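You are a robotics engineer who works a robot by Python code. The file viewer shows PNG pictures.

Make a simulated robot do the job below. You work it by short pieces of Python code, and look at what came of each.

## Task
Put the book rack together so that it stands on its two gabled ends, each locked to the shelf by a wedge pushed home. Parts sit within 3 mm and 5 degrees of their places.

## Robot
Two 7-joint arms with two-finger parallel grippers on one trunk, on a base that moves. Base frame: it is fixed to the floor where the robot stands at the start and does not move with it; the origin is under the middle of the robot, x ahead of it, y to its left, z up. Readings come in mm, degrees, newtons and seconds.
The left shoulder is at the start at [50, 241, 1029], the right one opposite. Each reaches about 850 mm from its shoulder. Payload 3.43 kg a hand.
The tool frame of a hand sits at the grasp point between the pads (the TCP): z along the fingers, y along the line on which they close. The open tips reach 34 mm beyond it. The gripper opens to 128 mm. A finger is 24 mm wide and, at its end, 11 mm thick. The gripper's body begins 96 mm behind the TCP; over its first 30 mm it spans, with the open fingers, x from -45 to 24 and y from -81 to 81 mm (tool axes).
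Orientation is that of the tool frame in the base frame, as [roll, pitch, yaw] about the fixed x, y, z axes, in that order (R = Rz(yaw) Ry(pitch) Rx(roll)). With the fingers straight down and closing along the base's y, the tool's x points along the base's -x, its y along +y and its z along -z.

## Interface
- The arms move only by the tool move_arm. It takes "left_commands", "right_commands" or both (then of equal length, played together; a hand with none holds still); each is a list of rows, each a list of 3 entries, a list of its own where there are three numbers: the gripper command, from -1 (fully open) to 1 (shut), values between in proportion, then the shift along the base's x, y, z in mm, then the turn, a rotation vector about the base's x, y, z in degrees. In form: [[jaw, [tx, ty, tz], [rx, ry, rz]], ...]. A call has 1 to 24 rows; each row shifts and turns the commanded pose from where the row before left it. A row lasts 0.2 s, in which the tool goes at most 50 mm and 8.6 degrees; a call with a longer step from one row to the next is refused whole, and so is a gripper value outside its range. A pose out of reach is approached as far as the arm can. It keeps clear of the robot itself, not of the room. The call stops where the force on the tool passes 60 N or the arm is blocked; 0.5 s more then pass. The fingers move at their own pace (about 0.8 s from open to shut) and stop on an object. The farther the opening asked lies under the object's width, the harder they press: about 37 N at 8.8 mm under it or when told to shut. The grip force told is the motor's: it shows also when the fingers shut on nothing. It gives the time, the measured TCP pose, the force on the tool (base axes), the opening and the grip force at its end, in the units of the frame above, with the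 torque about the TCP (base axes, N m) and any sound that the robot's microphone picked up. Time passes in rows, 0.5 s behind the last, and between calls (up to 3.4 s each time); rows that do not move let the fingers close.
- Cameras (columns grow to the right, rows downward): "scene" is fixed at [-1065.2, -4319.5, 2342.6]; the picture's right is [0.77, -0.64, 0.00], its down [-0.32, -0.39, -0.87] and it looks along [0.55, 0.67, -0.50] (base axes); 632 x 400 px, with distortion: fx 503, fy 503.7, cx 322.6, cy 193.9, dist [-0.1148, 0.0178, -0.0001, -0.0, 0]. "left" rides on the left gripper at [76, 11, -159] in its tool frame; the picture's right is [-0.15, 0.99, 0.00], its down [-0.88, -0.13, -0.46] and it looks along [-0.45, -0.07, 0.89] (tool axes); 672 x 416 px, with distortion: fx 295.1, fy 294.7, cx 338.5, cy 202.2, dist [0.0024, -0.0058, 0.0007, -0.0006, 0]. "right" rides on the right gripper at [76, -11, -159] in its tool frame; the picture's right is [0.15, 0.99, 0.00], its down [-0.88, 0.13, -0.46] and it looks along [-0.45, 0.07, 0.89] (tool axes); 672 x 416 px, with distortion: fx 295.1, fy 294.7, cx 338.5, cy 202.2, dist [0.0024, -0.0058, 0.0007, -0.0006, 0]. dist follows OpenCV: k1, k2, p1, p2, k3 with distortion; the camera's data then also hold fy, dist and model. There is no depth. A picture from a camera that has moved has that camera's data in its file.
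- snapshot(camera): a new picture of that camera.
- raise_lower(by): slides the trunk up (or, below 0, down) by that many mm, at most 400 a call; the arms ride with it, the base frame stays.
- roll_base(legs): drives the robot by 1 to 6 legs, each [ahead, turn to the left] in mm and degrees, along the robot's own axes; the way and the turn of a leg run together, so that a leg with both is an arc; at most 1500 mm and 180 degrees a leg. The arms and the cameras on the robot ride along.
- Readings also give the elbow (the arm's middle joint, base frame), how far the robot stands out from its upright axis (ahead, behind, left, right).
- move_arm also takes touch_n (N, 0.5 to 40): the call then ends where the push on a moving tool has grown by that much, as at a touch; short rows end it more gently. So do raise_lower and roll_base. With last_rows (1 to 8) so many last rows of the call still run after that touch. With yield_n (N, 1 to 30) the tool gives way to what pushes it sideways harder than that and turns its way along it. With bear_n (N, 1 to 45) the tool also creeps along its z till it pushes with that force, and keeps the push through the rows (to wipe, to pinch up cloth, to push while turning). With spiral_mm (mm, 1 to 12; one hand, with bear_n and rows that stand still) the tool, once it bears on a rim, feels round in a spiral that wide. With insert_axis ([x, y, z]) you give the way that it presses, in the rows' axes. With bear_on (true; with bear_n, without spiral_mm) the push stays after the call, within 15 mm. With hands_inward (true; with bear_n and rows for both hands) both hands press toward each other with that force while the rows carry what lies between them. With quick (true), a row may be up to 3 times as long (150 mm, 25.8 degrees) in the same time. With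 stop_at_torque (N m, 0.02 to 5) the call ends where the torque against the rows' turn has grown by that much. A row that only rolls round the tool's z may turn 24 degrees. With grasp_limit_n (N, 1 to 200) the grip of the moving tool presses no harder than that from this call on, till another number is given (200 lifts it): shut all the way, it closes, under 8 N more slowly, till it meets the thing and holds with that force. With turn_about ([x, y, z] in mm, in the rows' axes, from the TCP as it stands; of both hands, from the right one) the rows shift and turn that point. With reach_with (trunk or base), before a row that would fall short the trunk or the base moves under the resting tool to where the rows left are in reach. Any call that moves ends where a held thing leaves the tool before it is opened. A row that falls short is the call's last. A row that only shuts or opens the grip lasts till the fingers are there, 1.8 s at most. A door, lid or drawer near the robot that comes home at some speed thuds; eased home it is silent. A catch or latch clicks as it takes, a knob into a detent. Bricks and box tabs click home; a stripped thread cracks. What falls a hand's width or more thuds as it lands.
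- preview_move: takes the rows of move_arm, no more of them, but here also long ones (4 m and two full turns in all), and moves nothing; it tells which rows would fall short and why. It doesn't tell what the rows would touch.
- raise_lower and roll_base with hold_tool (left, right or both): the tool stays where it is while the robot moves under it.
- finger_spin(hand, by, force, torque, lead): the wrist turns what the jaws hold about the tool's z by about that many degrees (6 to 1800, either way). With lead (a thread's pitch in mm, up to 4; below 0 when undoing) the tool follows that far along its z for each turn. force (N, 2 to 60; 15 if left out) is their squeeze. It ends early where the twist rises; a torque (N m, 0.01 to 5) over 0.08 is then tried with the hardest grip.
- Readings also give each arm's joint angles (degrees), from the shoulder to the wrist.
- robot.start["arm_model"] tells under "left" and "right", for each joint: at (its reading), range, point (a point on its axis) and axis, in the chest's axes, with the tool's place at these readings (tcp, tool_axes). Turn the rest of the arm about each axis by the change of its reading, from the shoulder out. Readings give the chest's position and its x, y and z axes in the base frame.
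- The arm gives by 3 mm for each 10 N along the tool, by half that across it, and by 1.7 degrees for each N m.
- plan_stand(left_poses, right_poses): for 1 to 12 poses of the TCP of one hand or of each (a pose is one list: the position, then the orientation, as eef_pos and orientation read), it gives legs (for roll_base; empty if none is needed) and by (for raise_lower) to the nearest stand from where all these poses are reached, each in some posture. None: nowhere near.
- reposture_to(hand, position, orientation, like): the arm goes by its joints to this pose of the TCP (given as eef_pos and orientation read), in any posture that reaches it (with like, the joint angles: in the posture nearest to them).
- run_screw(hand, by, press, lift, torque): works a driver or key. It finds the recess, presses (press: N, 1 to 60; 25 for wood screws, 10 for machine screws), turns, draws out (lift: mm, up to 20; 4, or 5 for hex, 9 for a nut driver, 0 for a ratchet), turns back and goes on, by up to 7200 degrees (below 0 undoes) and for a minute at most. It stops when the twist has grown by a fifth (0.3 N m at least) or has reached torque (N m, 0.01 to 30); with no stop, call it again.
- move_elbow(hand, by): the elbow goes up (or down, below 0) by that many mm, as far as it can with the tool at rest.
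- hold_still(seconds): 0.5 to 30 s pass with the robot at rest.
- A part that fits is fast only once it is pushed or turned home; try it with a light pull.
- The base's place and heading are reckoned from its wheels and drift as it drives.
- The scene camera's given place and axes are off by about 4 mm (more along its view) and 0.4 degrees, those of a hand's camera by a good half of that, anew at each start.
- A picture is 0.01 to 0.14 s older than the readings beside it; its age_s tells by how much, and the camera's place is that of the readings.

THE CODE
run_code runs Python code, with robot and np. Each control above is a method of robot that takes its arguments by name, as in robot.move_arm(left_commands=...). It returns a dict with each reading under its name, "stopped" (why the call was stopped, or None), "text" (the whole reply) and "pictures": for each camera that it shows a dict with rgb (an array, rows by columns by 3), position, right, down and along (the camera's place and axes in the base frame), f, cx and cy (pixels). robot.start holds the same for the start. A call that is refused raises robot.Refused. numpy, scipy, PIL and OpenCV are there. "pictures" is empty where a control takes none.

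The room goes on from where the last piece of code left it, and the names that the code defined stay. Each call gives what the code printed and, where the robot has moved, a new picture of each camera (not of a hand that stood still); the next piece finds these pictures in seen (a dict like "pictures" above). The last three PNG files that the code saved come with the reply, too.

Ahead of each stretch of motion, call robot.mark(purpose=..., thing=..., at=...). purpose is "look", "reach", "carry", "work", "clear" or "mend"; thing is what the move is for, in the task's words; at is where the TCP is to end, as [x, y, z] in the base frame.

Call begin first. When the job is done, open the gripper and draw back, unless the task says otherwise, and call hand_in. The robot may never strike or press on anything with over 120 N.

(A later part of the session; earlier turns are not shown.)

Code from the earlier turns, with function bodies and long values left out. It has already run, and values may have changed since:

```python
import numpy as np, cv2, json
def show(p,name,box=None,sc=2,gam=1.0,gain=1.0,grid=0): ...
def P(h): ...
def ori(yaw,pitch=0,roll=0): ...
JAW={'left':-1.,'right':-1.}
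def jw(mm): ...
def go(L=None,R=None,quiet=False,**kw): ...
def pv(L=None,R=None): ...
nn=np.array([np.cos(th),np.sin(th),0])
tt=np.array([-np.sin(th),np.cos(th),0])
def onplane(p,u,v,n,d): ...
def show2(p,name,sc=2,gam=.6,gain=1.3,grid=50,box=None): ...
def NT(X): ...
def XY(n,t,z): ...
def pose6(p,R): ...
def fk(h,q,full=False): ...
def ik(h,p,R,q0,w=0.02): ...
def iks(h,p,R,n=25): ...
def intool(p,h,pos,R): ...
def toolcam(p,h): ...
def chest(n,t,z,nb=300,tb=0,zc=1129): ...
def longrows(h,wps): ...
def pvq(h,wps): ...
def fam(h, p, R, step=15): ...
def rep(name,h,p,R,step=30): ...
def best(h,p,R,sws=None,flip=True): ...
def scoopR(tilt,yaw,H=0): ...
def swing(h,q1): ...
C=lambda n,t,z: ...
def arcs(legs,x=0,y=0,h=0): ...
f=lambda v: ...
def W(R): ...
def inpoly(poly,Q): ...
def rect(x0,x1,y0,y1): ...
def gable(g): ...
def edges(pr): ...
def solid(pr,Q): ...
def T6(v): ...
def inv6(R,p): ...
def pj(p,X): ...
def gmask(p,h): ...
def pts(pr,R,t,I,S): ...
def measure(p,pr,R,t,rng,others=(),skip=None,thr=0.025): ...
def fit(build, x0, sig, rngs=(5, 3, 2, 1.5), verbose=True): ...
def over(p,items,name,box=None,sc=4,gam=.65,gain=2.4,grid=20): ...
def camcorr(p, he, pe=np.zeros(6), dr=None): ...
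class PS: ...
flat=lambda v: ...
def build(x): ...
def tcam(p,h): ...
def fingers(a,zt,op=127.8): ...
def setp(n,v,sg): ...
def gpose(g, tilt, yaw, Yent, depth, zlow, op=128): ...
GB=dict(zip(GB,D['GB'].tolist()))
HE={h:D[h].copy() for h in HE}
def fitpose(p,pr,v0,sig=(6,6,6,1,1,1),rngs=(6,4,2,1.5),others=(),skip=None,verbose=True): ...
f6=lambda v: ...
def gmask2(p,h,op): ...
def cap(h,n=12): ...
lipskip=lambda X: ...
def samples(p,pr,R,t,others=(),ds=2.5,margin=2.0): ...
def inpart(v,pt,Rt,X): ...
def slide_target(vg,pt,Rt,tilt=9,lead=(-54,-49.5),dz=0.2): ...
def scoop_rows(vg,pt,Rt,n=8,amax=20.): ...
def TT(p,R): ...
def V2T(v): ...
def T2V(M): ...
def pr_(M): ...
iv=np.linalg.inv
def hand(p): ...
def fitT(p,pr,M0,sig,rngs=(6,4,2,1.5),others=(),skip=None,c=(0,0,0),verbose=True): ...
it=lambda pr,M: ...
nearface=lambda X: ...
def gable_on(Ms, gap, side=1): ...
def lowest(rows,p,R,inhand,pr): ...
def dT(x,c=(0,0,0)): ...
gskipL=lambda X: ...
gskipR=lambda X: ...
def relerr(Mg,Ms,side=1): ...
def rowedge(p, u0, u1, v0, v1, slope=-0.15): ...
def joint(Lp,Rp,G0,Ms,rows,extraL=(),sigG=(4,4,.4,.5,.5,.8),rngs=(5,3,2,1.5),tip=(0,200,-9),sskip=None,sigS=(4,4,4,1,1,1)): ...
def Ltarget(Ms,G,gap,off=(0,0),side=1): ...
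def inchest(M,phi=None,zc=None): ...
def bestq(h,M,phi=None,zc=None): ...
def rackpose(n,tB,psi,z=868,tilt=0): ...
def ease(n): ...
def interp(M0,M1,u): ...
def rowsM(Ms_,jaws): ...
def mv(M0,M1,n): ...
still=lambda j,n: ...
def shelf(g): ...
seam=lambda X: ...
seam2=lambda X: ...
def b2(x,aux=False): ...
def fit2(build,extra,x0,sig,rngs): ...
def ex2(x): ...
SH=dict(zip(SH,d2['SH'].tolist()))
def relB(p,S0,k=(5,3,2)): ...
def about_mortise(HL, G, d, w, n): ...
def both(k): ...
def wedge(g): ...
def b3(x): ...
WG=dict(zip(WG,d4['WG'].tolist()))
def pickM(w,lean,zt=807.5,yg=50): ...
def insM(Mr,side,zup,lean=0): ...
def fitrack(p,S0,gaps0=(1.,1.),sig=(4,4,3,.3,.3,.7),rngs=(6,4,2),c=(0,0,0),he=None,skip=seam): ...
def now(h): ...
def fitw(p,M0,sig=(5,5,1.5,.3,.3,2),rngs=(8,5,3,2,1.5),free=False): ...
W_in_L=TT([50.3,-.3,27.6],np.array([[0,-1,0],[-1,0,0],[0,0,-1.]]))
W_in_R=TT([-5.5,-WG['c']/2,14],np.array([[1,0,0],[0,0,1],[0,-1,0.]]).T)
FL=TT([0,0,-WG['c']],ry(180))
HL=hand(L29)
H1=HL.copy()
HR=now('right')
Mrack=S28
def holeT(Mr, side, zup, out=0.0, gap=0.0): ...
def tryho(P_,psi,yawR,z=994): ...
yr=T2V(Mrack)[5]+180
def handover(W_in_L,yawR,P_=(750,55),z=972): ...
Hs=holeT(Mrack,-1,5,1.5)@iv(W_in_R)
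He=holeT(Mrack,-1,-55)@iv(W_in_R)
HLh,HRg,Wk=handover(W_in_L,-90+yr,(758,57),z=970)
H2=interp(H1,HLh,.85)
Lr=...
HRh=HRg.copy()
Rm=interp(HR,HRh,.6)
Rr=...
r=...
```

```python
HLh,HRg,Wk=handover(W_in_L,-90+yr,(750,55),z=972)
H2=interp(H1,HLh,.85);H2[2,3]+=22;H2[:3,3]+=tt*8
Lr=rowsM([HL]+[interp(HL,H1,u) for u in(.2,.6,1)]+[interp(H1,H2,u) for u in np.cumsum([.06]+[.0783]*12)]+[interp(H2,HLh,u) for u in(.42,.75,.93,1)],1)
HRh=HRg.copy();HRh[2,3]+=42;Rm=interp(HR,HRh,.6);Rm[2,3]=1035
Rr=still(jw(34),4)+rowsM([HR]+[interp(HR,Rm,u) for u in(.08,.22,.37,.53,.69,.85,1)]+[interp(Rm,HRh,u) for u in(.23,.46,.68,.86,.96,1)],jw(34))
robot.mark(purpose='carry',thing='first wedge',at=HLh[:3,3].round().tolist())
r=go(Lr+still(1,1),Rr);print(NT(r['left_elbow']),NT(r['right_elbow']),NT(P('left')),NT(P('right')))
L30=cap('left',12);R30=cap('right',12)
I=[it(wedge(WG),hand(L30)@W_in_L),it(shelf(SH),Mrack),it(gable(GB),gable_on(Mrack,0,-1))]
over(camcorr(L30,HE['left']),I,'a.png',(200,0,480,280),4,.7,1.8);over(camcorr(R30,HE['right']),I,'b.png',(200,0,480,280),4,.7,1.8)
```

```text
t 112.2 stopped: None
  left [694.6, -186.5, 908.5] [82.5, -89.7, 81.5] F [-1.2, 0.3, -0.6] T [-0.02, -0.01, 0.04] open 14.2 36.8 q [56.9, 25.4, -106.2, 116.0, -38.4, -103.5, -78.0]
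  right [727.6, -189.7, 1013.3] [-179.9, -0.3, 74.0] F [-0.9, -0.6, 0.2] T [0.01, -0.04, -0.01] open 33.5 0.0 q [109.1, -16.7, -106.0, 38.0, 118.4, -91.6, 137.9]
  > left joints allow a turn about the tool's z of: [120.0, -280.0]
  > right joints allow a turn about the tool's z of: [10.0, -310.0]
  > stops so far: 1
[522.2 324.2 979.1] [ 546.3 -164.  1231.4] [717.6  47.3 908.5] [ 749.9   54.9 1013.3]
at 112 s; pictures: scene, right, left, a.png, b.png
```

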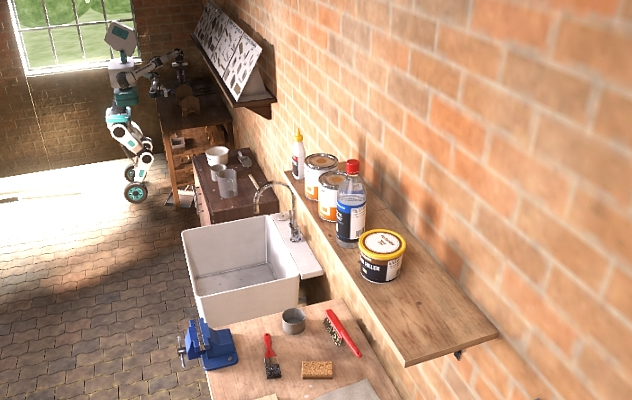

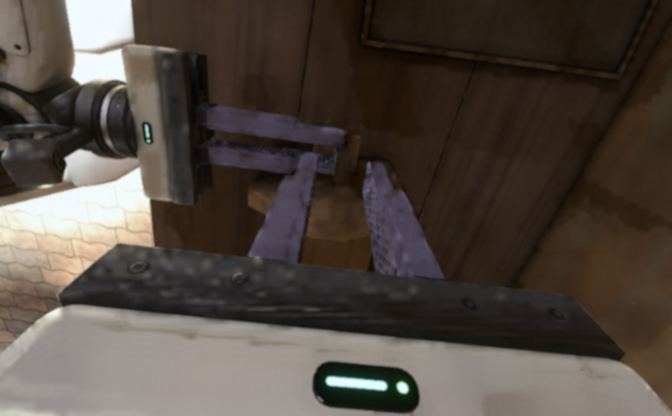

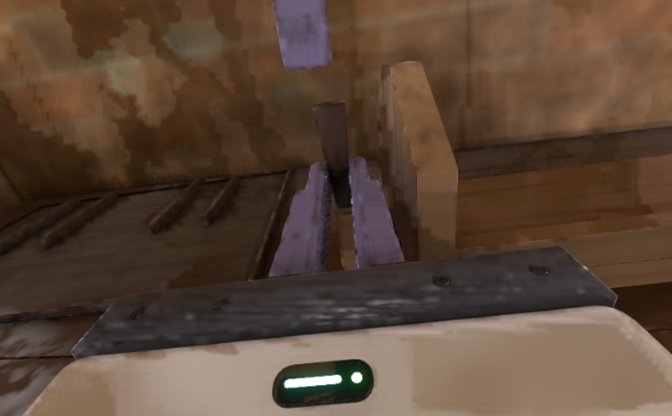

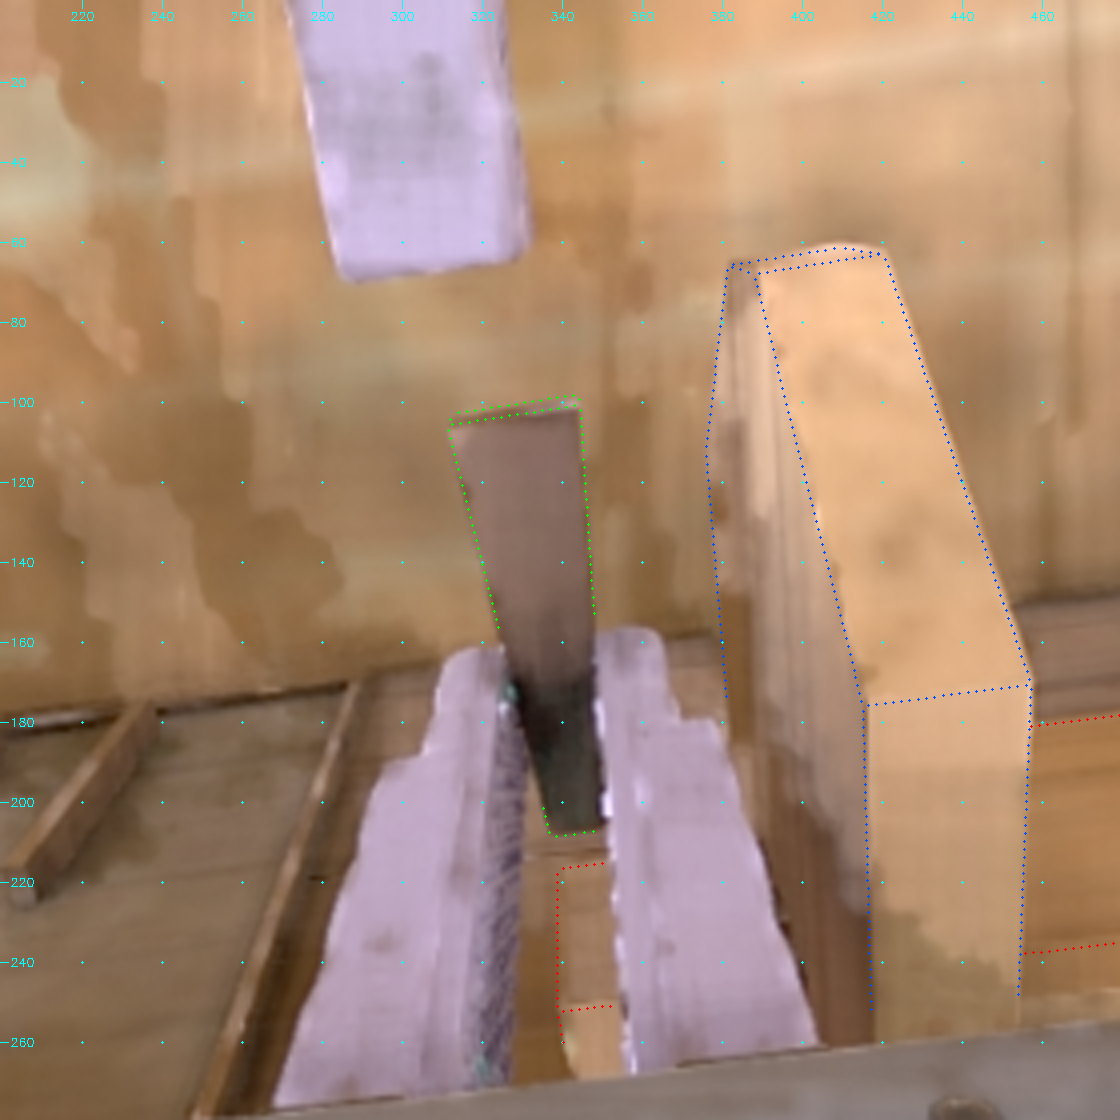

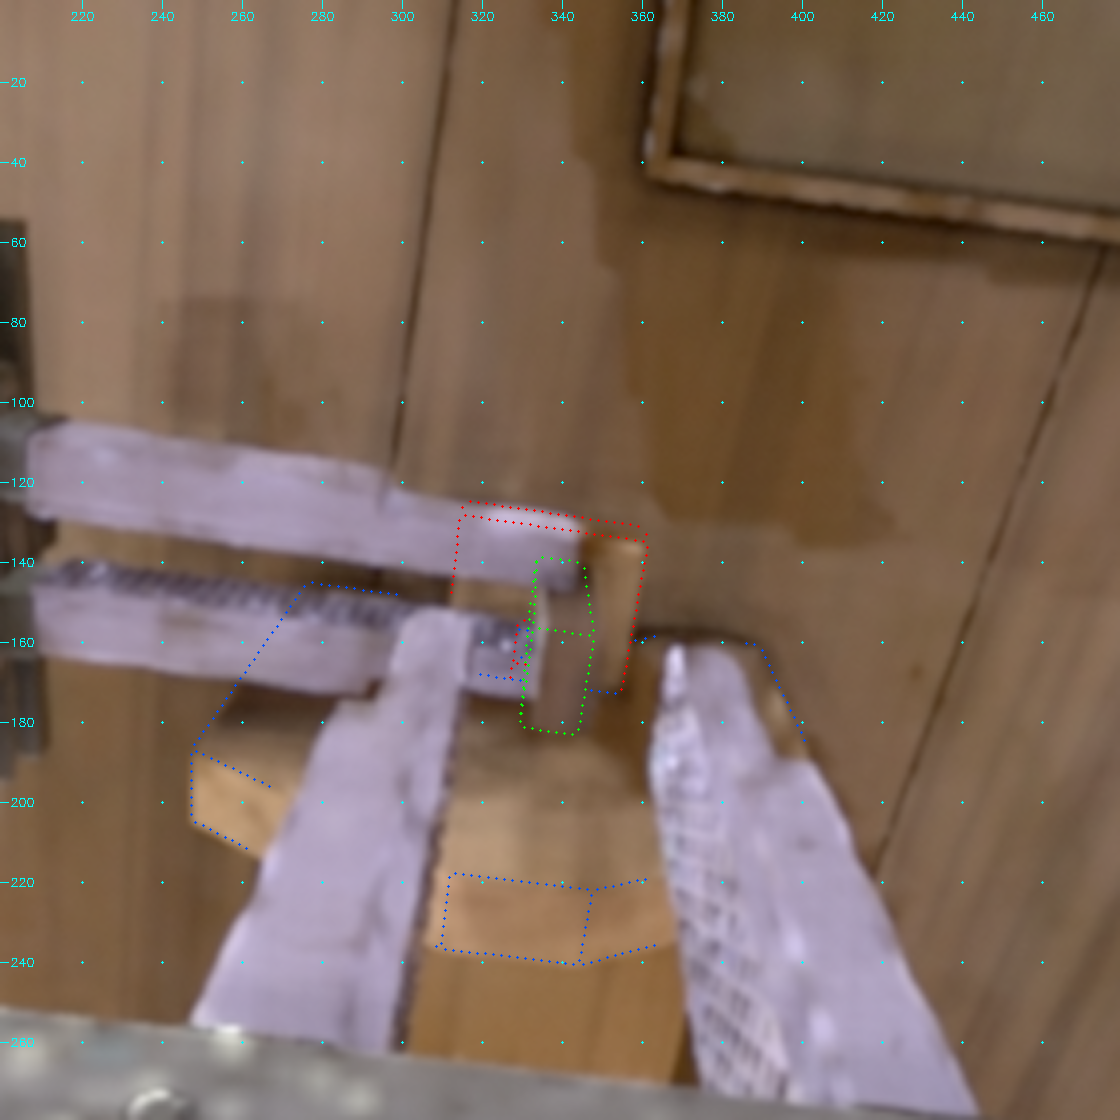

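```python
print(pr_(HRg) if callable(pr_) else '')
print(W_in_R.round(2)); print(W_in_L.round(2)); print(Wk.round(2))
print(now('left').round(2)); print(now('right').round(2)); print(JAW)
```

```text
<lambda> (j, n)
(array([ 727.71155832, -189.63356212,  972.        ]), Rotation.from_matrix(array([[ 0.27559846,  0.96127285,  0.        ],
                            [ 0.96127285, -0.27559846,  0.        ],
                            [ 0.        ,  0.        , -1.        ]])))
[[ 1.    0.    0.   -5.5 ]
 [ 0.    0.   -1.   -5.83]
 [ 0.    1.    0.   14.  ]
 [ 0.    0.    0.    1.  ]]
[[ 0.  -1.   0.  50.3]
 [-1.   0.   0.  -0.3]
 [ 0.   0.  -1.  27.6]
 [ 0.   0.   0.   1. ]]
[[ 2.8000e-01  0.0000e+00 -9.6000e-01  7.2060e+02]
 [ 9.6000e-01  0.0000e+00  2.8000e-01 -1.9332e+02]
 [ 0.0000e+00 -1.0000e+00  0.0000e+00  9.5800e+02]
 [ 0.0000e+00  0.0000e+00  0.0000e+00  1.0000e+00]]
[[ 0.000e+00 -2.800e-01  9.600e-01  6.946e+02]
 [ 1.000e-02 -9.600e-01 -2.800e-01 -1.865e+02]
 [ 1.000e+00  1.000e-02  0.000e+00  9.085e+02]
 [ 0.000e+00  0.000e+00  0.000e+00  1.000e+00]]
[[ 2.8000e-01  9.6000e-01 -0.0000e+00  7.2760e+02]
 [ 9.6000e-01 -2.8000e-01  1.0000e-02 -1.8970e+02]
 [ 1.0000e-02 -0.0000e+00 -1.0000e+00  1.0133e+03]
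 [ 0.0000e+00  0.0000e+00  0.0000e+00  1.0000e+00]]
{'left': 1.0, 'right': 0.46875}
at 112 s; pictures: none, as the robot has not moved
```

```python
print(WG,SH,GB)
from PIL import Image
Image.fromarray(np.clip(255*(np.asarray(L30['rgb'],float)/255*1.6)**0.8,0,255).astype(np.uint8)).resize((1344,832),Image.LANCZOS).save('l30.png')
Image.fromarray(np.clip(255*(np.asarray(R30['rgb'],float)/255*1.6)**0.8,0,255).astype(np.uint8)).resize((1344,832),Image.LANCZOS).save('r30.png')
```

```text
{'l': 73.5076704998914, 'a': 10.578088657428044, 'b': 20.565342709030578, 'c': 11.651281043298718, 's': 0} {'L': 149.20823276537038, 'W': 64.96159941232013, 'T': 17.455572201964483, 'tw': 25.108494723832003, 'tl': 61.05633760863433, 'h0': 16.261143068418267, 'h1': 34.86411446345032, 'hw': 6.250663295970751, 'lt': 11.841431272067735, 'lh': 21.410920121402334, 'li': 1.331204254869188} {'W': 74.88558694401443, 'T': 17.75905790967842, 'f': 54.05, 'sh': 80.8, 'pk': 120.8166917467426, 'pw': 14.083444326659876, 'fw': 44.11289452067899, 'nw': 27.3015578603138, 'nh': 18.093366166519353, 'mw': 24.971897110027065, 'mh': 9.35}
at 112 s; pictures: l30.png, r30.png
```

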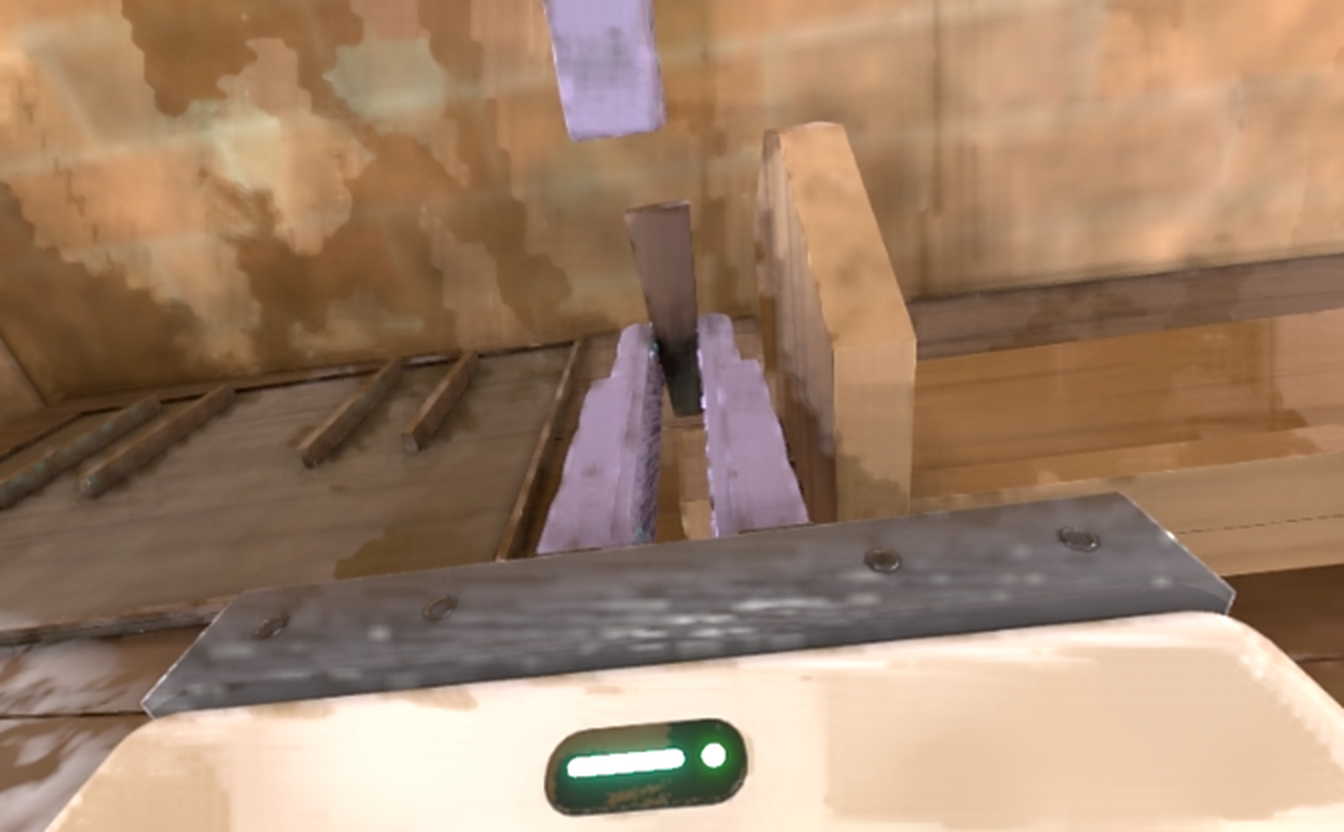

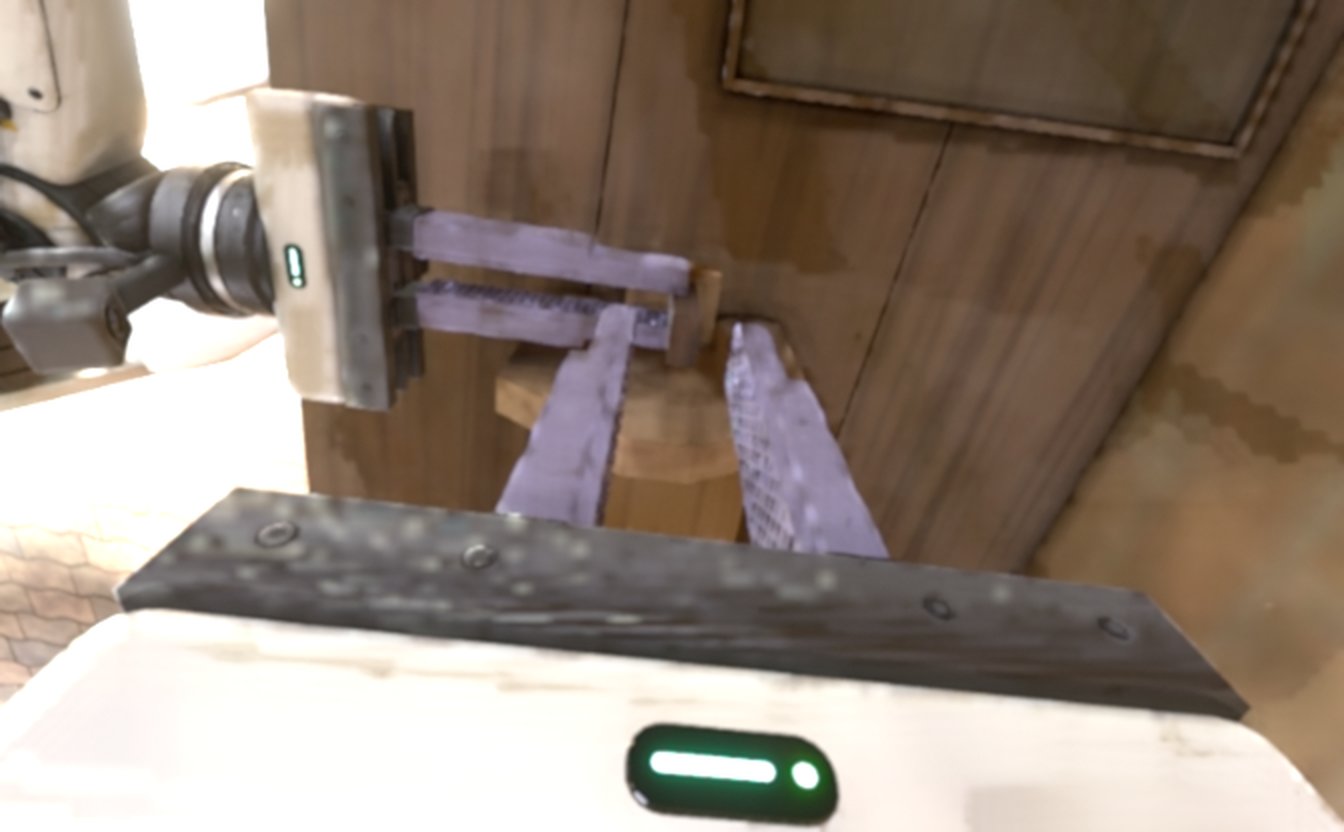

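```python
Tg=HRg.copy();Tg[:3,3]+=0.8*nn
robot.mark(purpose='reach',thing='wedge 1 (taken over from the left hand)',at=Tg[:3,3].round(0).tolist())
M0=now('right')
rows=rowsM([M0]+mv(M0,Tg,4),[jw(33),jw(30),jw(26),jw(22)])+[[1,[0,0,0],[0,0,0]]]
print(np.round([r[1] for r in rows],1))
r=go(None,rows)
print(r['text'][:1500])
```

```text
[[  0.1  -0.   -5.2]
 [  0.3  -0.1 -15.5]
 [  0.3  -0.1 -15.5]
 [  0.1  -0.   -5.2]
 [  0.    0.    0. ]]
t 113.9 stopped: None
  left [694.8, -186.3, 908.6] [88.9, -89.6, 75.0] F [-0.4, -1.0, -0.1] T [0.02, 0.0, 0.01] open 14.2 37.1 q [56.9, 25.5, -106.2, 116.0, -38.3, -103.6, -77.9]
  right [728.3, -188.9, 973.2] [179.8, 0.3, 73.9] F [0.9, 0.8, 0.1] T [-0.02, 0.0, -0.01] open 10.8 36.9 q [105.4, -15.8, -107.2, 41.4, 115.5, -87.6, 140.0]
  > right joints allow a turn about the tool's z of: [30.0, -310.0]
  > stops so far: 1
t: 113.9
left_eef_pos: [694.8, -186.3, 908.6]
left_orientation: [88.9, -89.6, 75.0]
left_force: [-0.4, -1.0, -0.1]
left_wrist_torque: [0.02, 0.0, 0.01]
left_opening: 14.2
left_finger_force: 37.1
left_joint angles: [56.9, 25.5, -106.2, 116.0, -38.3, -103.6, -77.9]
left_elbow: [598.8, 138.6, 979.1]
right_eef_pos: [728.3, -188.9, 973.2]
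right_orientation: [179.8, 0.3, 73.9]
right_force: [0.9, 0.8, 0.1]
right_wrist_torque: [-0.02, 0.0, -0.01]
right_opening: 10.8
right_finger_force: 36.9
right_joint angles: [105.4, -15.8, -107.2, 41.4, 115.5, -87.6, 140.0]
right_elbow: [471.0, -339.8, 1212.0]
right joints allow a turn about the tool's z of: [30.0, -310.0]
trunk travel left (down, up): [-312.0, 89.0]
robot x, y, heading: [203.3, -93.7, -20.6]
stands out: [590.0, 280.0, 419.0, 304.0]
chest position: [203.6, -92.9, 1141.4]
chest axes: [[0.9363, -0.3512, 0.0], [0.3512, 0.9363, 0.0], [0.0, 0.0, 1.0]]
stops so far: 1
at 114 s; pictures: scene, right, left
```

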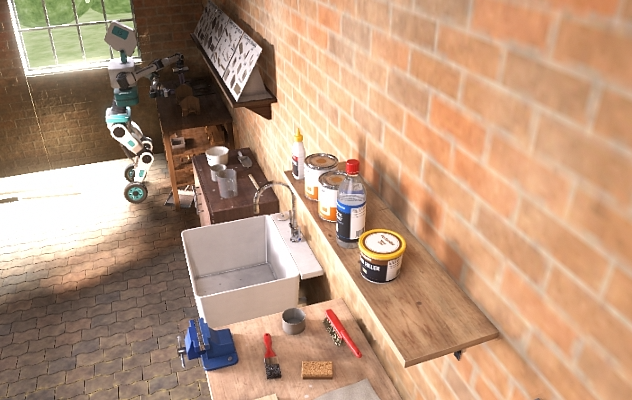

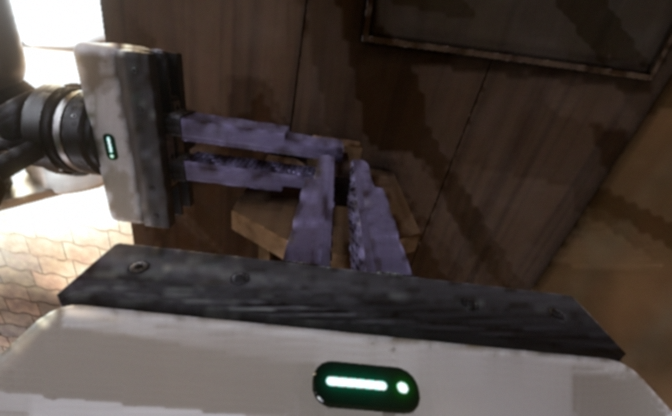

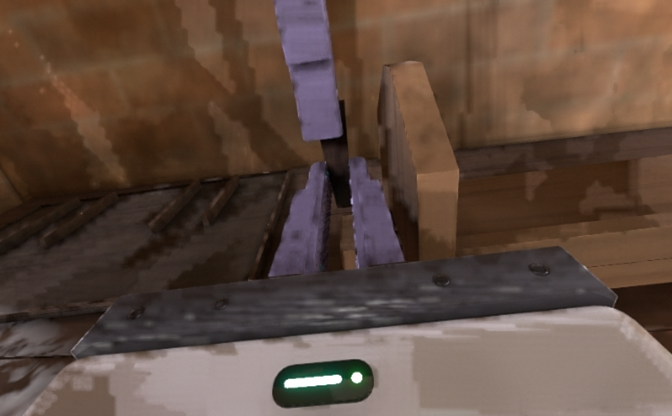

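```python
L31=cap('left');R31=cap('right')
ML=now('left');MR=now('right')
a=ML.copy();a[:3,3]+=-14*nn
b=ML.copy();b[:3,3]+=-34*nn+8*tt
c=ML.copy();c[:3,3]+=-44*nn+26*tt+np.array([0,0,3])
d=ML.copy();d[:3,3]+=-46*nn+40*tt+np.array([0,0,6])
Lr=[[jw(23),[0,0,0],[0,0,0]]]+rowsM([ML,a,b,c,d],[jw(23),jw(23),jw(26),jw(30)])
Pre=holeT(Mrack,-1,9,1.5)@iv(W_in_R)
Rr=still(1,3)+rowsM([MR]+mv(MR,Pre,3),1)
print(NT(Pre[:3,3]).round(1),NT(d[:3,3]).round(1))
pv(Lr+still(jw(30),1),Rr)
robot.mark(purpose='carry',thing='wedge 1 to the left tenon hole',at=Pre[:3,3].round(0).tolist())
r=go(Lr,Rr)
L32=cap('left');R32=cap('right')
Wn=hand(R32)@W_in_R
for p,nm,bx in((L32,'a.png',(300,40,520,260)),(R32,'b.png',(240,90,460,290))):
    q=camcorr(p,HE[p['h']])
    over(q,[it(wedge(WG),Wn),it(shelf(SH),Mrack),it(gable(GB),gable_on(Mrack,.2,-1))],nm,bx,5,.6,2.0)
```

```text
[749.1  31.2 957.7] [671.8  87.5 914.6]
every row is in reach
t 116.0 stopped: None
  left [663.5, -132.8, 914.7] [-166.1, -89.8, -30.0] F [-1.5, 0.5, 0.3] T [0.0, 0.02, -0.01] open 30.5 0.0 q [43.2, 35.3, -98.2, 127.2, -51.1, -100.7, -87.1]
  right [719.4, -212.0, 957.7] [-179.8, 3.7, 73.9] F [0.0, 1.2, -0.5] T [0.04, -0.02, 0.02] open 10.8 36.7 q [105.0, -13.3, -109.0, 46.0, 114.0, -87.7, 141.2]
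  > left joints allow a turn about the tool's z of: [100.0, -280.0]
  > right joints allow a turn about the tool's z of: [30.0, -310.0]
  > stops so far: 1
at 116 s; pictures: scene, right, left, a.png, b.png
```

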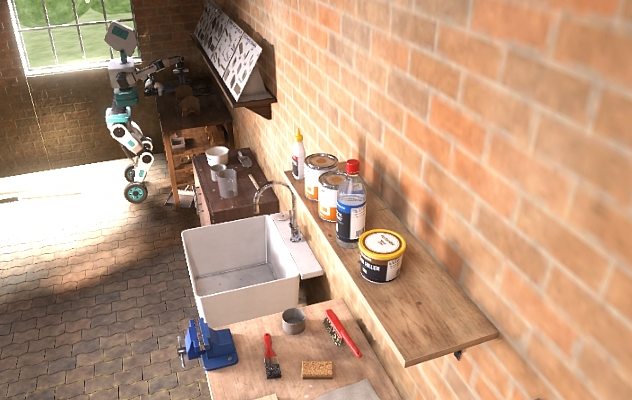

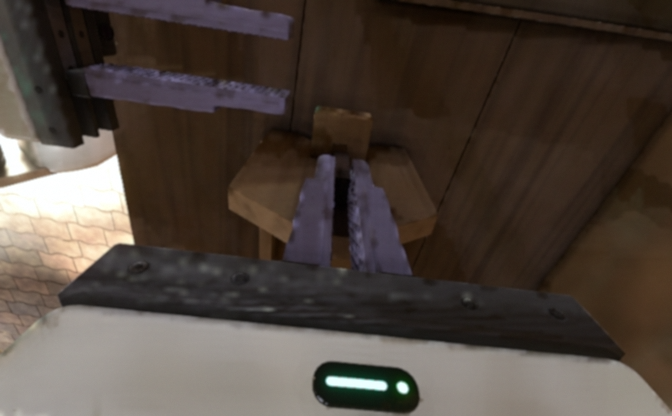

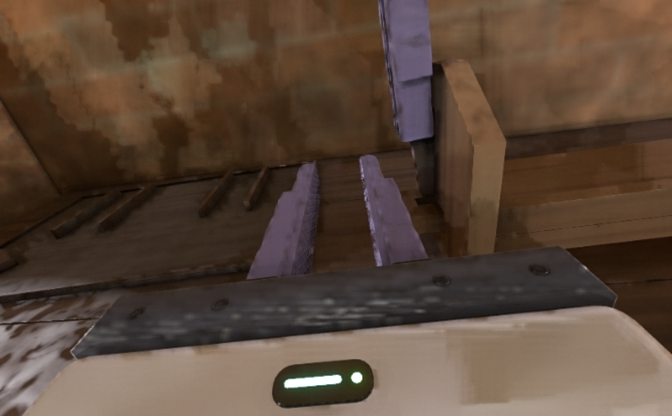

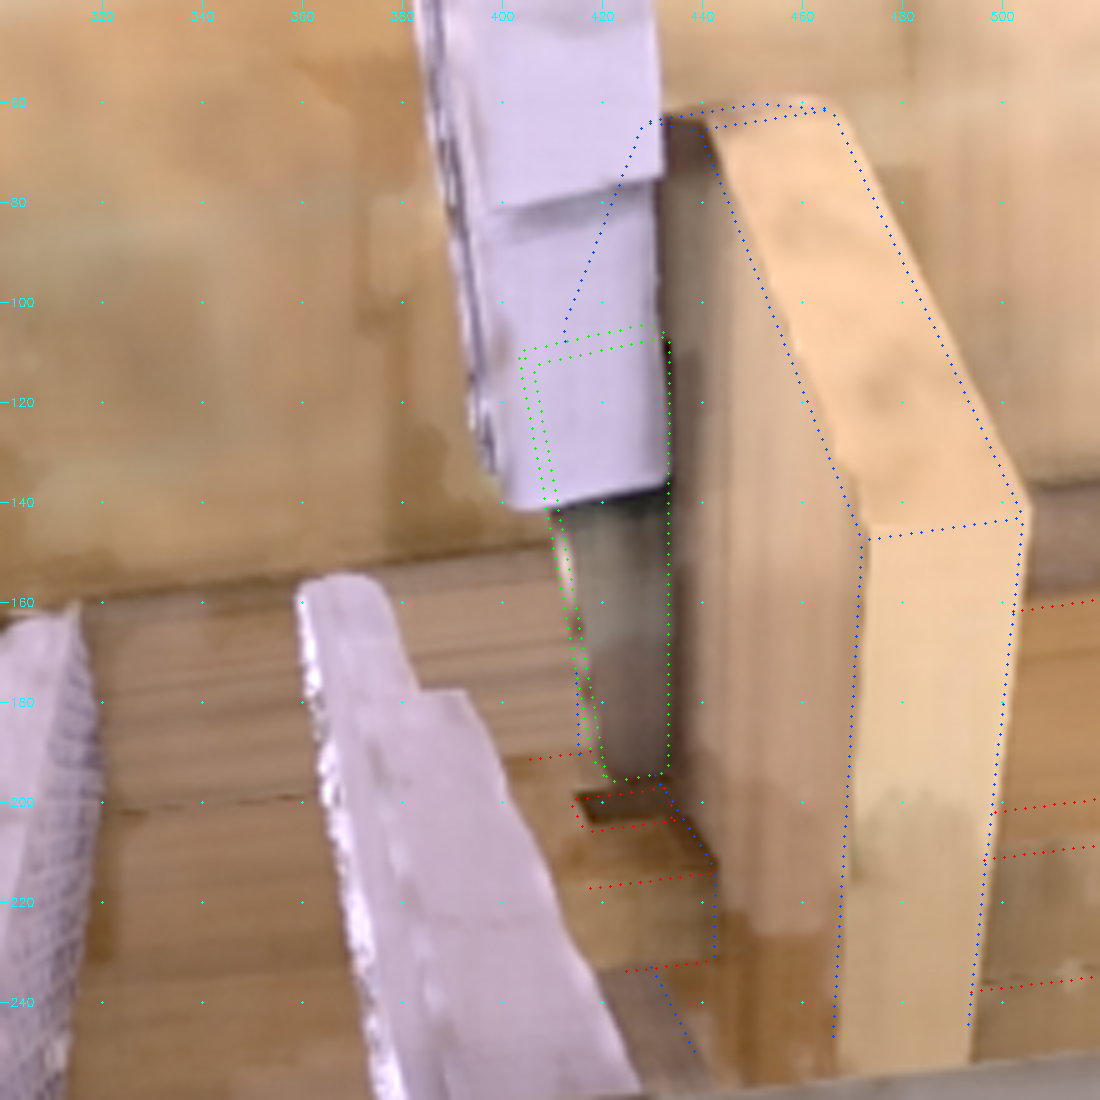

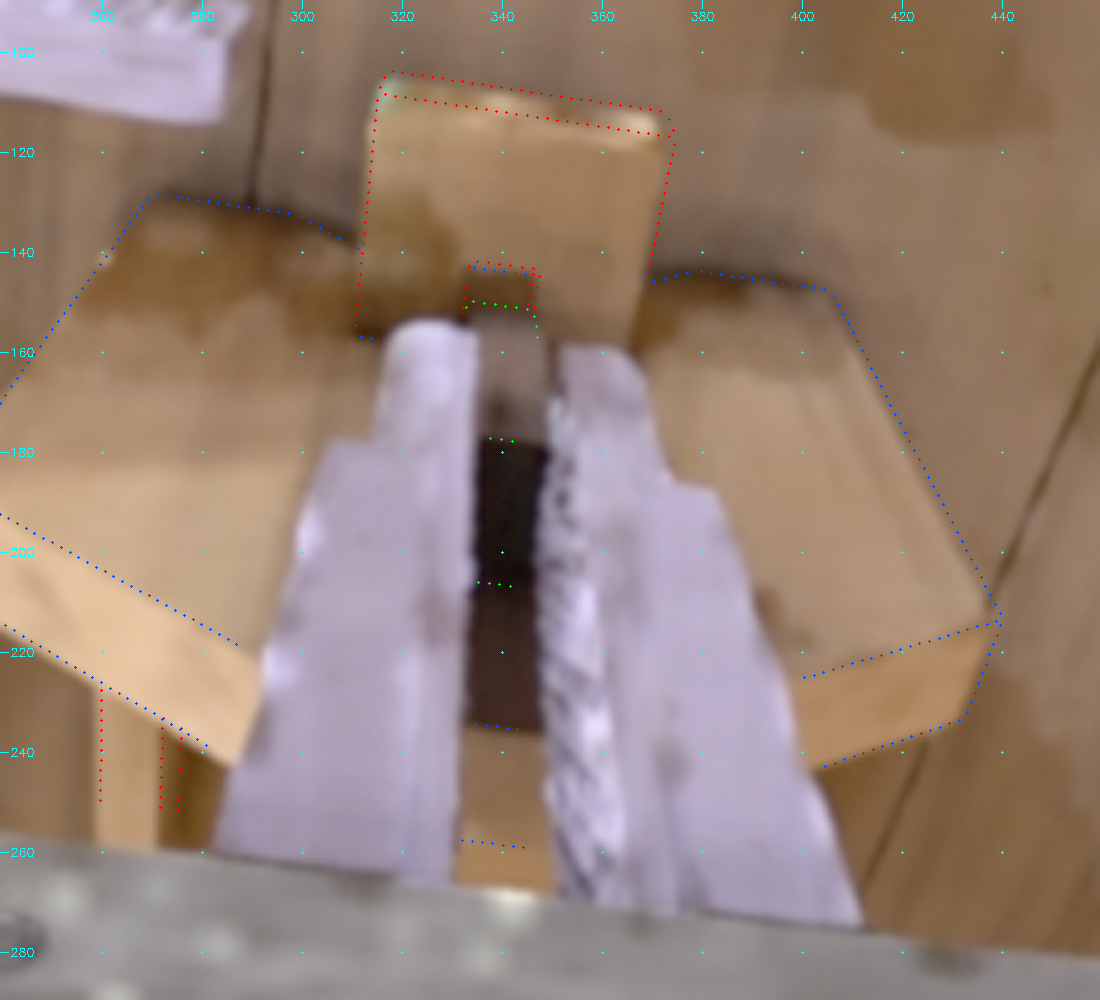

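```python
q=camcorr(R32,HE['right'])
show(q,'a.png',(315,130,365,185),20,.7,3.2,5)
im=np.asarray(R32['rgb'],float)
np.set_printoptions(linewidth=220)
print('u   ',np.arange(328,354))
for v in (146,147,148,149,150,151,152,153,154,155,156,158): print(v,im[v,328:354].sum(1).round(0).astype(int))
S32,A32,B32,q=fitrack(R32,Mrack,(3,.2))
print(T2V(Mrack).round(2))
Wn=hand(R32)@W_in_R
tip=Wn@np.array([0,WG['l'],-WG['c']/2,1]);print('tip in rack',(iv(S32)@tip).round(2),(iv(Mrack)@tip).round(2),'face at',SH['L']+GB['T'])
```

```text
u    [328 329 330 331 332 333 334 335 336 337 338 339 340 341 342 343 344 345 346 347 348 349 350 351 352 353]
146 [55 56 56 56 48 42 40 42 42 42 44 43 44 45 46 46 43 45 55 74 88 93 94 96 97 99]
147 [54 53 51 49 42 38 39 39 39 39 42 40 42 44 46 45 46 44 50 67 80 84 88 92 94 97]
148 [51 50 47 45 37 34 36 37 38 39 39 38 40 42 44 46 45 42 47 63 76 80 83 86 90 95]
149 [49 46 45 40 34 32 32 35 36 37 38 39 39 40 43 44 44 41 46 62 73 79 81 84 89 95]
150 [45 43 41 35 31 29 30 32 32 34 36 36 36 38 39 43 42 42 48 62 72 79 80 84 86 92]
151 [41 39 36 31 28 26 29 30 32 33 35 38 38 37 38 39 39 40 46 59 67 73 76 79 82 86]
152 [40 39 36 28 25 27 32 37 38 40 42 43 44 43 41 40 40 40 44 51 60 65 70 72 75 79]
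153 [69 59 45 29 20 26 39 48 50 51 53 54 55 53 50 49 49 49 49 52 57 62 65 68 69 73]
154 [156 125  85  49  29  34  50  60  62  63  66  66  66  63  62  63  62  63  61  59  60  64  65  66  68  70]
155 [247 210 160 118  87  80  81  77  74  74  77  78  77  74  72  73  74  74  72  70  67  65  66  65  67  68]
156 [290 263 228 194 167 154 140 111  89  87  89  89  88  84  83  83  84  84  84  81  74  65  62  64  64  66]
158 [290 275 262 250 241 236 216 165 117 103 101  99  99  98  98 100 100  98  98  95  84  64  50  58  72  85]
 rack [756.89, -155.19, 861.27, 0.09, -0.18, -177.32] gaps [3. 1.] [1.5  0.28] lean [-0.    0.52]
[ 7.5811e+02 -1.5386e+02  8.6192e+02  5.0000e-02 -6.0000e-02 -1.7720e+02]
tip in rack [  -0.7  -175.91   10.18    1.  ] [   0.18 -174.65    9.4     1.  ] face at 166.9672906750488
at 116 s; pictures: a.png
```

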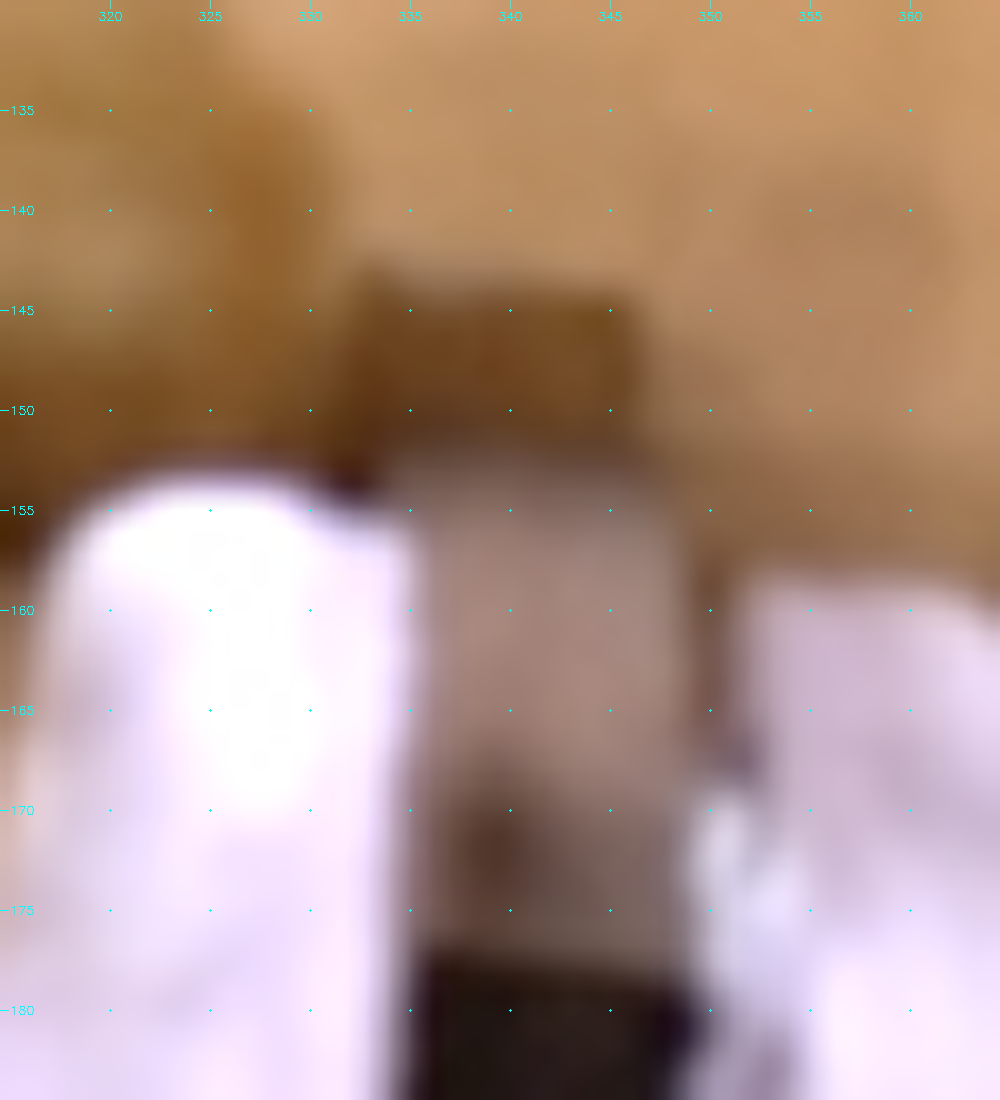

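```python
MR=now('right');ex=Mrack[:3,0];ey=Mrack[:3,1];ez=np.array([0,0,1.])
steps=[0.7*ex+0.3*ey-5*ez,0.4*ey-5*ez,0.3*ey-5*ez]+[0.15*ey-5*ez]*4+[-5*ez]*4+[-3*ez]*3
rows=[[1,s.tolist(),[0,0,0]] for s in steps]
end=MR[:3,3]+np.sum(steps,0)
robot.mark(purpose='work',thing='wedge 1 into the left tenon hole',at=end.round(0).tolist())
r=go(None,rows,touch_n=8)
print(NT(P('right')).round(1),NT(end).round(1),r['text'][-300:])
L33=cap('left');R33=cap('right')
Wn=hand(R33)@W_in_R
for p,nm,bx in((L33,'a.png',(340,60,520,260)),(R33,'b.png',(240,70,460,270))):
    q=camcorr(p,HE[p['h']])
    over(q,[it(wedge(WG),Wn),it(shelf(SH),Mrack),it(gable(GB),gable_on(Mrack,.2,-1))],nm,bx,5,.6,2.0)
```

```text
t 119.3 stopped: stopped in row 14 (right hand): the force on the tool changed by as much as was asked; the commanded pose now lies on the row's line, as far along as the tool got
  left [663.6, -132.8, 914.6] [-160.1, -89.7, -35.9] F [0.1, -0.2, 0.1] T [0.01, 0.01, -0.01] open 30.5 0.1 q [43.1, 35.3, -98.3, 126.9, -51.2, -100.7, -86.9]
  right [718.5, -214.5, 902.4] [-179.7, 3.4, 73.8] F [-0.9, 0.4, 0.2] T [0.11, -0.06, 0.01] open 10.8 36.7 q [99.2, -12.4, -110.2, 48.3, 109.7, -82.8, 143.0]
  > right joints allow a turn about the tool's z of: [30.0, -310.0]
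  > stops so far: 1
  > stopped in row 14 (right hand): the force on the tool changed by as much as was asked; the commanded pose now lies on the row's line, as far along as the tool got
[749.3  28.5 902.4] [748.7  29.5 893.7] hest position: [203.6, -92.8, 1141.9]
chest axes: [[0.9363, -0.3512, 0.0], [0.3512, 0.9363, -0.0001], [0.0, 0.0001, 1.0]]
stops so far: 1
stopped in row 14 (right hand): the force on the tool changed by as much as was asked; the commanded pose now lies on the row's line, as far along as the tool got
at 119 s; pictures: scene, right, left, a.png, b.png
```

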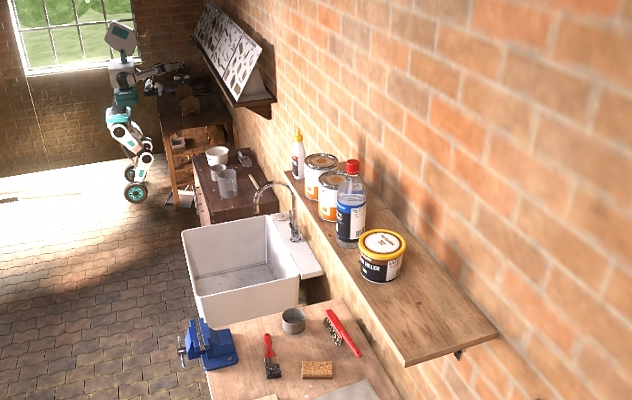

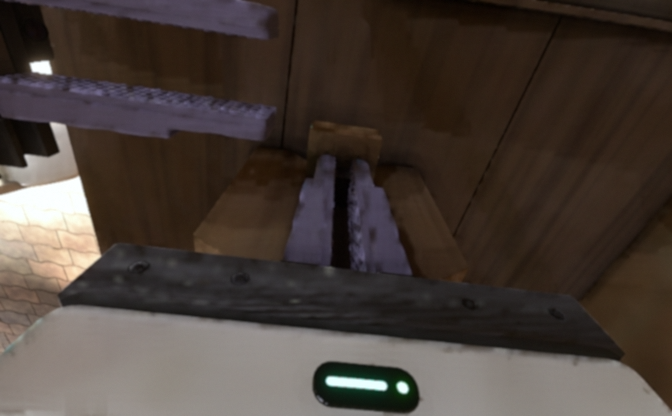

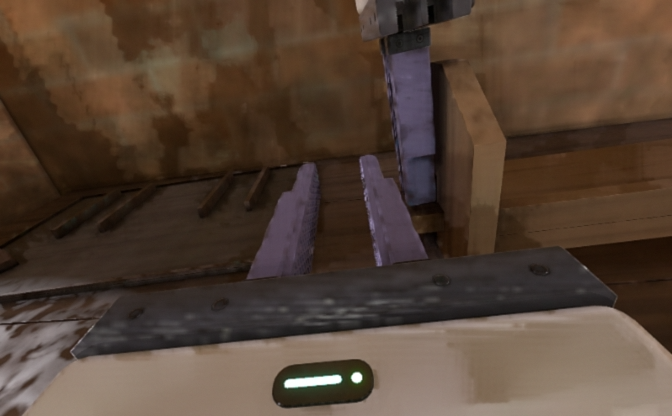

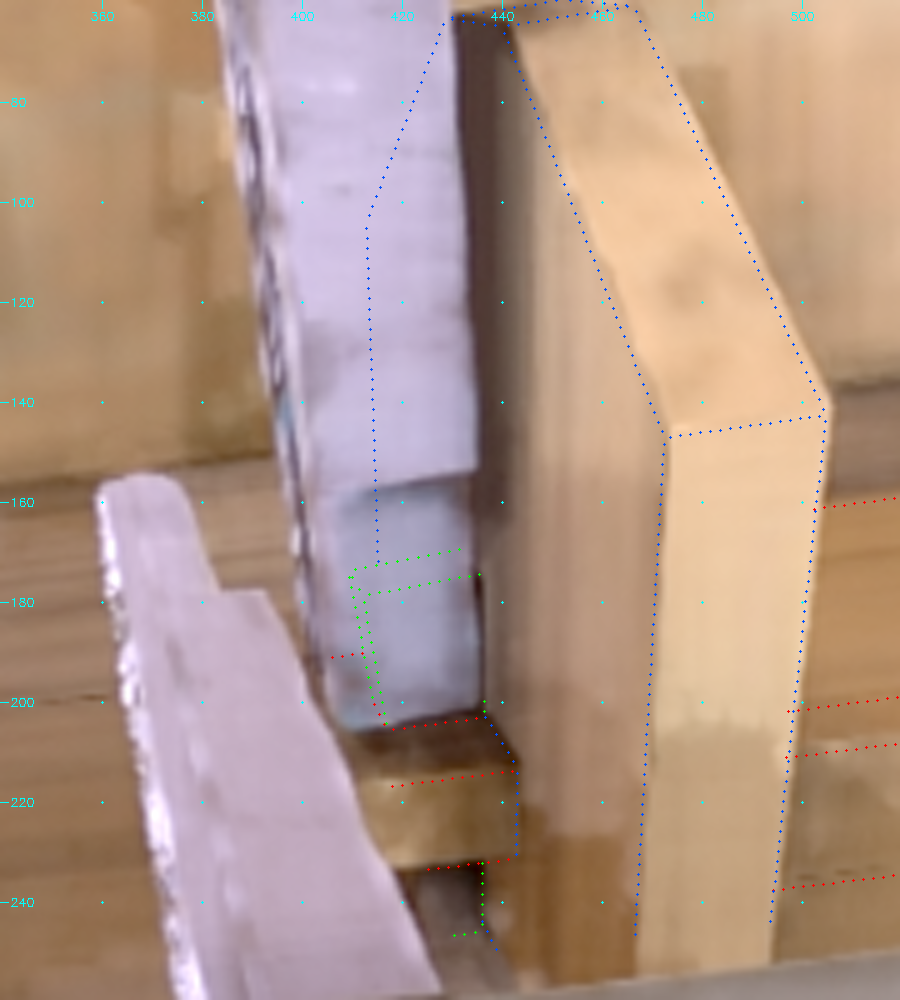

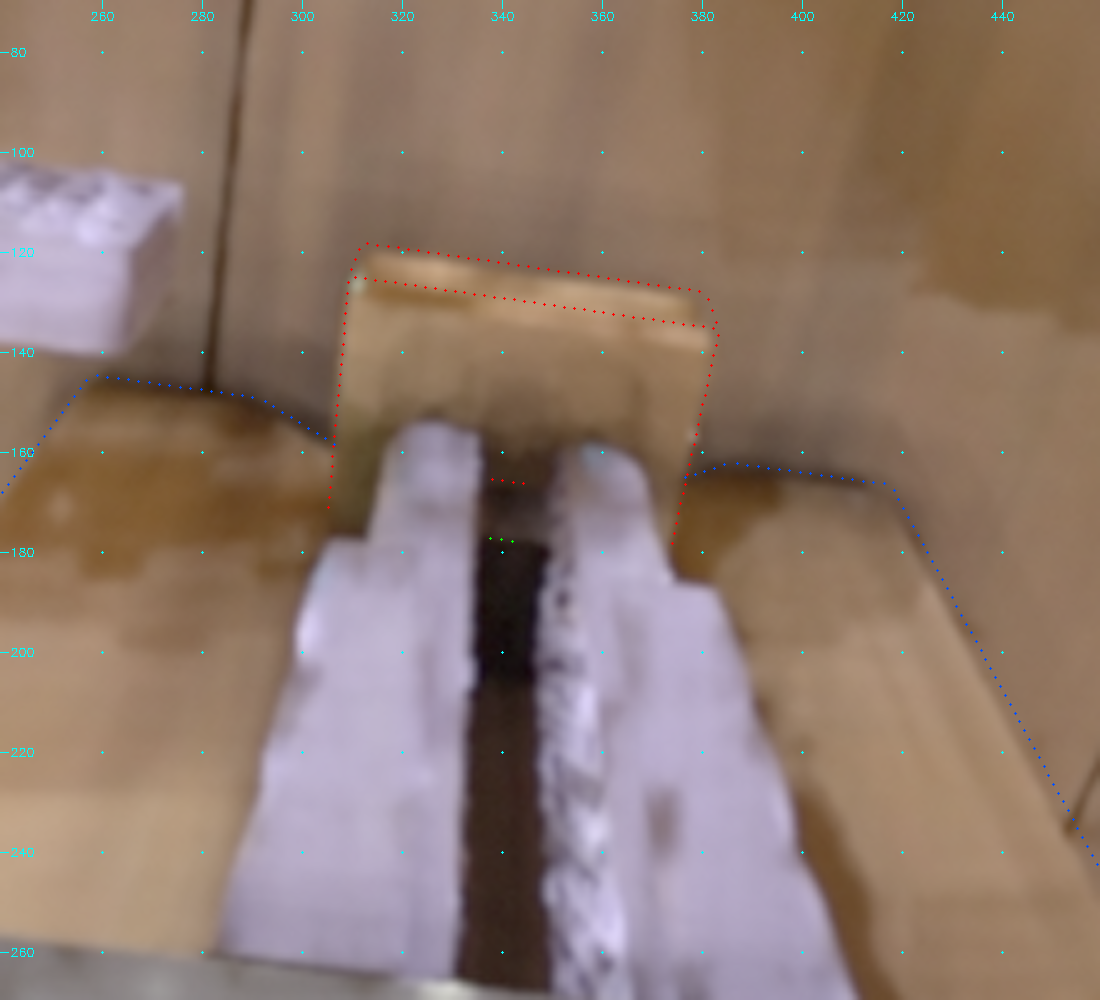

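```python
p0=P('right').copy()
robot.mark(purpose='work',thing='push wedge 1 home',at=(p0-[0,0,2]).round(0).tolist())
r=go(None,still(1,4),bear_n=40,insert_axis=[0,0,-1])
print(NT(P('right')).round(1),r['text'][-500:])
L34=cap('left');R34=cap('right')
Wn=hand(R34)@W_in_R
for p,nm,bx in((L34,'a.png',(370,140,470,260)),(R34,'b.png',(280,100,410,230))):
    q=camcorr(p,HE[p['h']])
    over(q,[it(wedge(WG),Wn),it(shelf(SH),Mrack),it(gable(GB),gable_on(Mrack,.2,-1))],nm,bx,8,.6,2.4)
show(L33,'c.png',(370,140,470,260),8,.6,2.4,20);
```

```text
t 120.5 stopped: None
  left [661.1, -131.6, 914.7] [-92.0, -89.9, -104.0] F [0.0, 0.0, 0.1] T [-0.03, 0.04, -0.01] open 30.5 0.0 q [43.0, 35.2, -98.3, 126.8, -51.2, -100.6, -86.8]
  right [718.6, -213.5, 899.2] [179.8, 3.7, 73.7] F [-3.3, -1.1, 35.4] T [-0.12, 0.21, 0.03] open 10.9 36.2 q [98.3, -12.9, -110.1, 47.1, 108.9, -82.9, 142.8]
  > right joints allow a turn about the tool's z of: [30.0, -310.0]
  > stops so far: 1
[749.1  29.5 899.2] 0.21, 0.03]
right_opening: 10.9
right_finger_force: 36.2
right_joint angles: [98.3, -12.9, -110.1, 47.1, 108.9, -82.9, 142.8]
right_elbow: [473.7, -360.9, 1179.1]
right joints allow a turn about the tool's z of: [30.0, -310.0]
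trunk travel left (down, up): [-313.0, 88.0]
robot x, y, heading: [203.2, -93.7, -20.6]
stands out: [589.0, 280.0, 465.0, 302.0]
chest position: [201.1, -93.4, 1142.9]
chest axes: [[0.9363, -0.3513, 0.0033], [0.3513, 0.9363, 0.0005], [-0.0033, 0.0007, 1.0]]
stops so far: 1
at 121 s; pictures: scene, left, a.png, b.png, c.png
```

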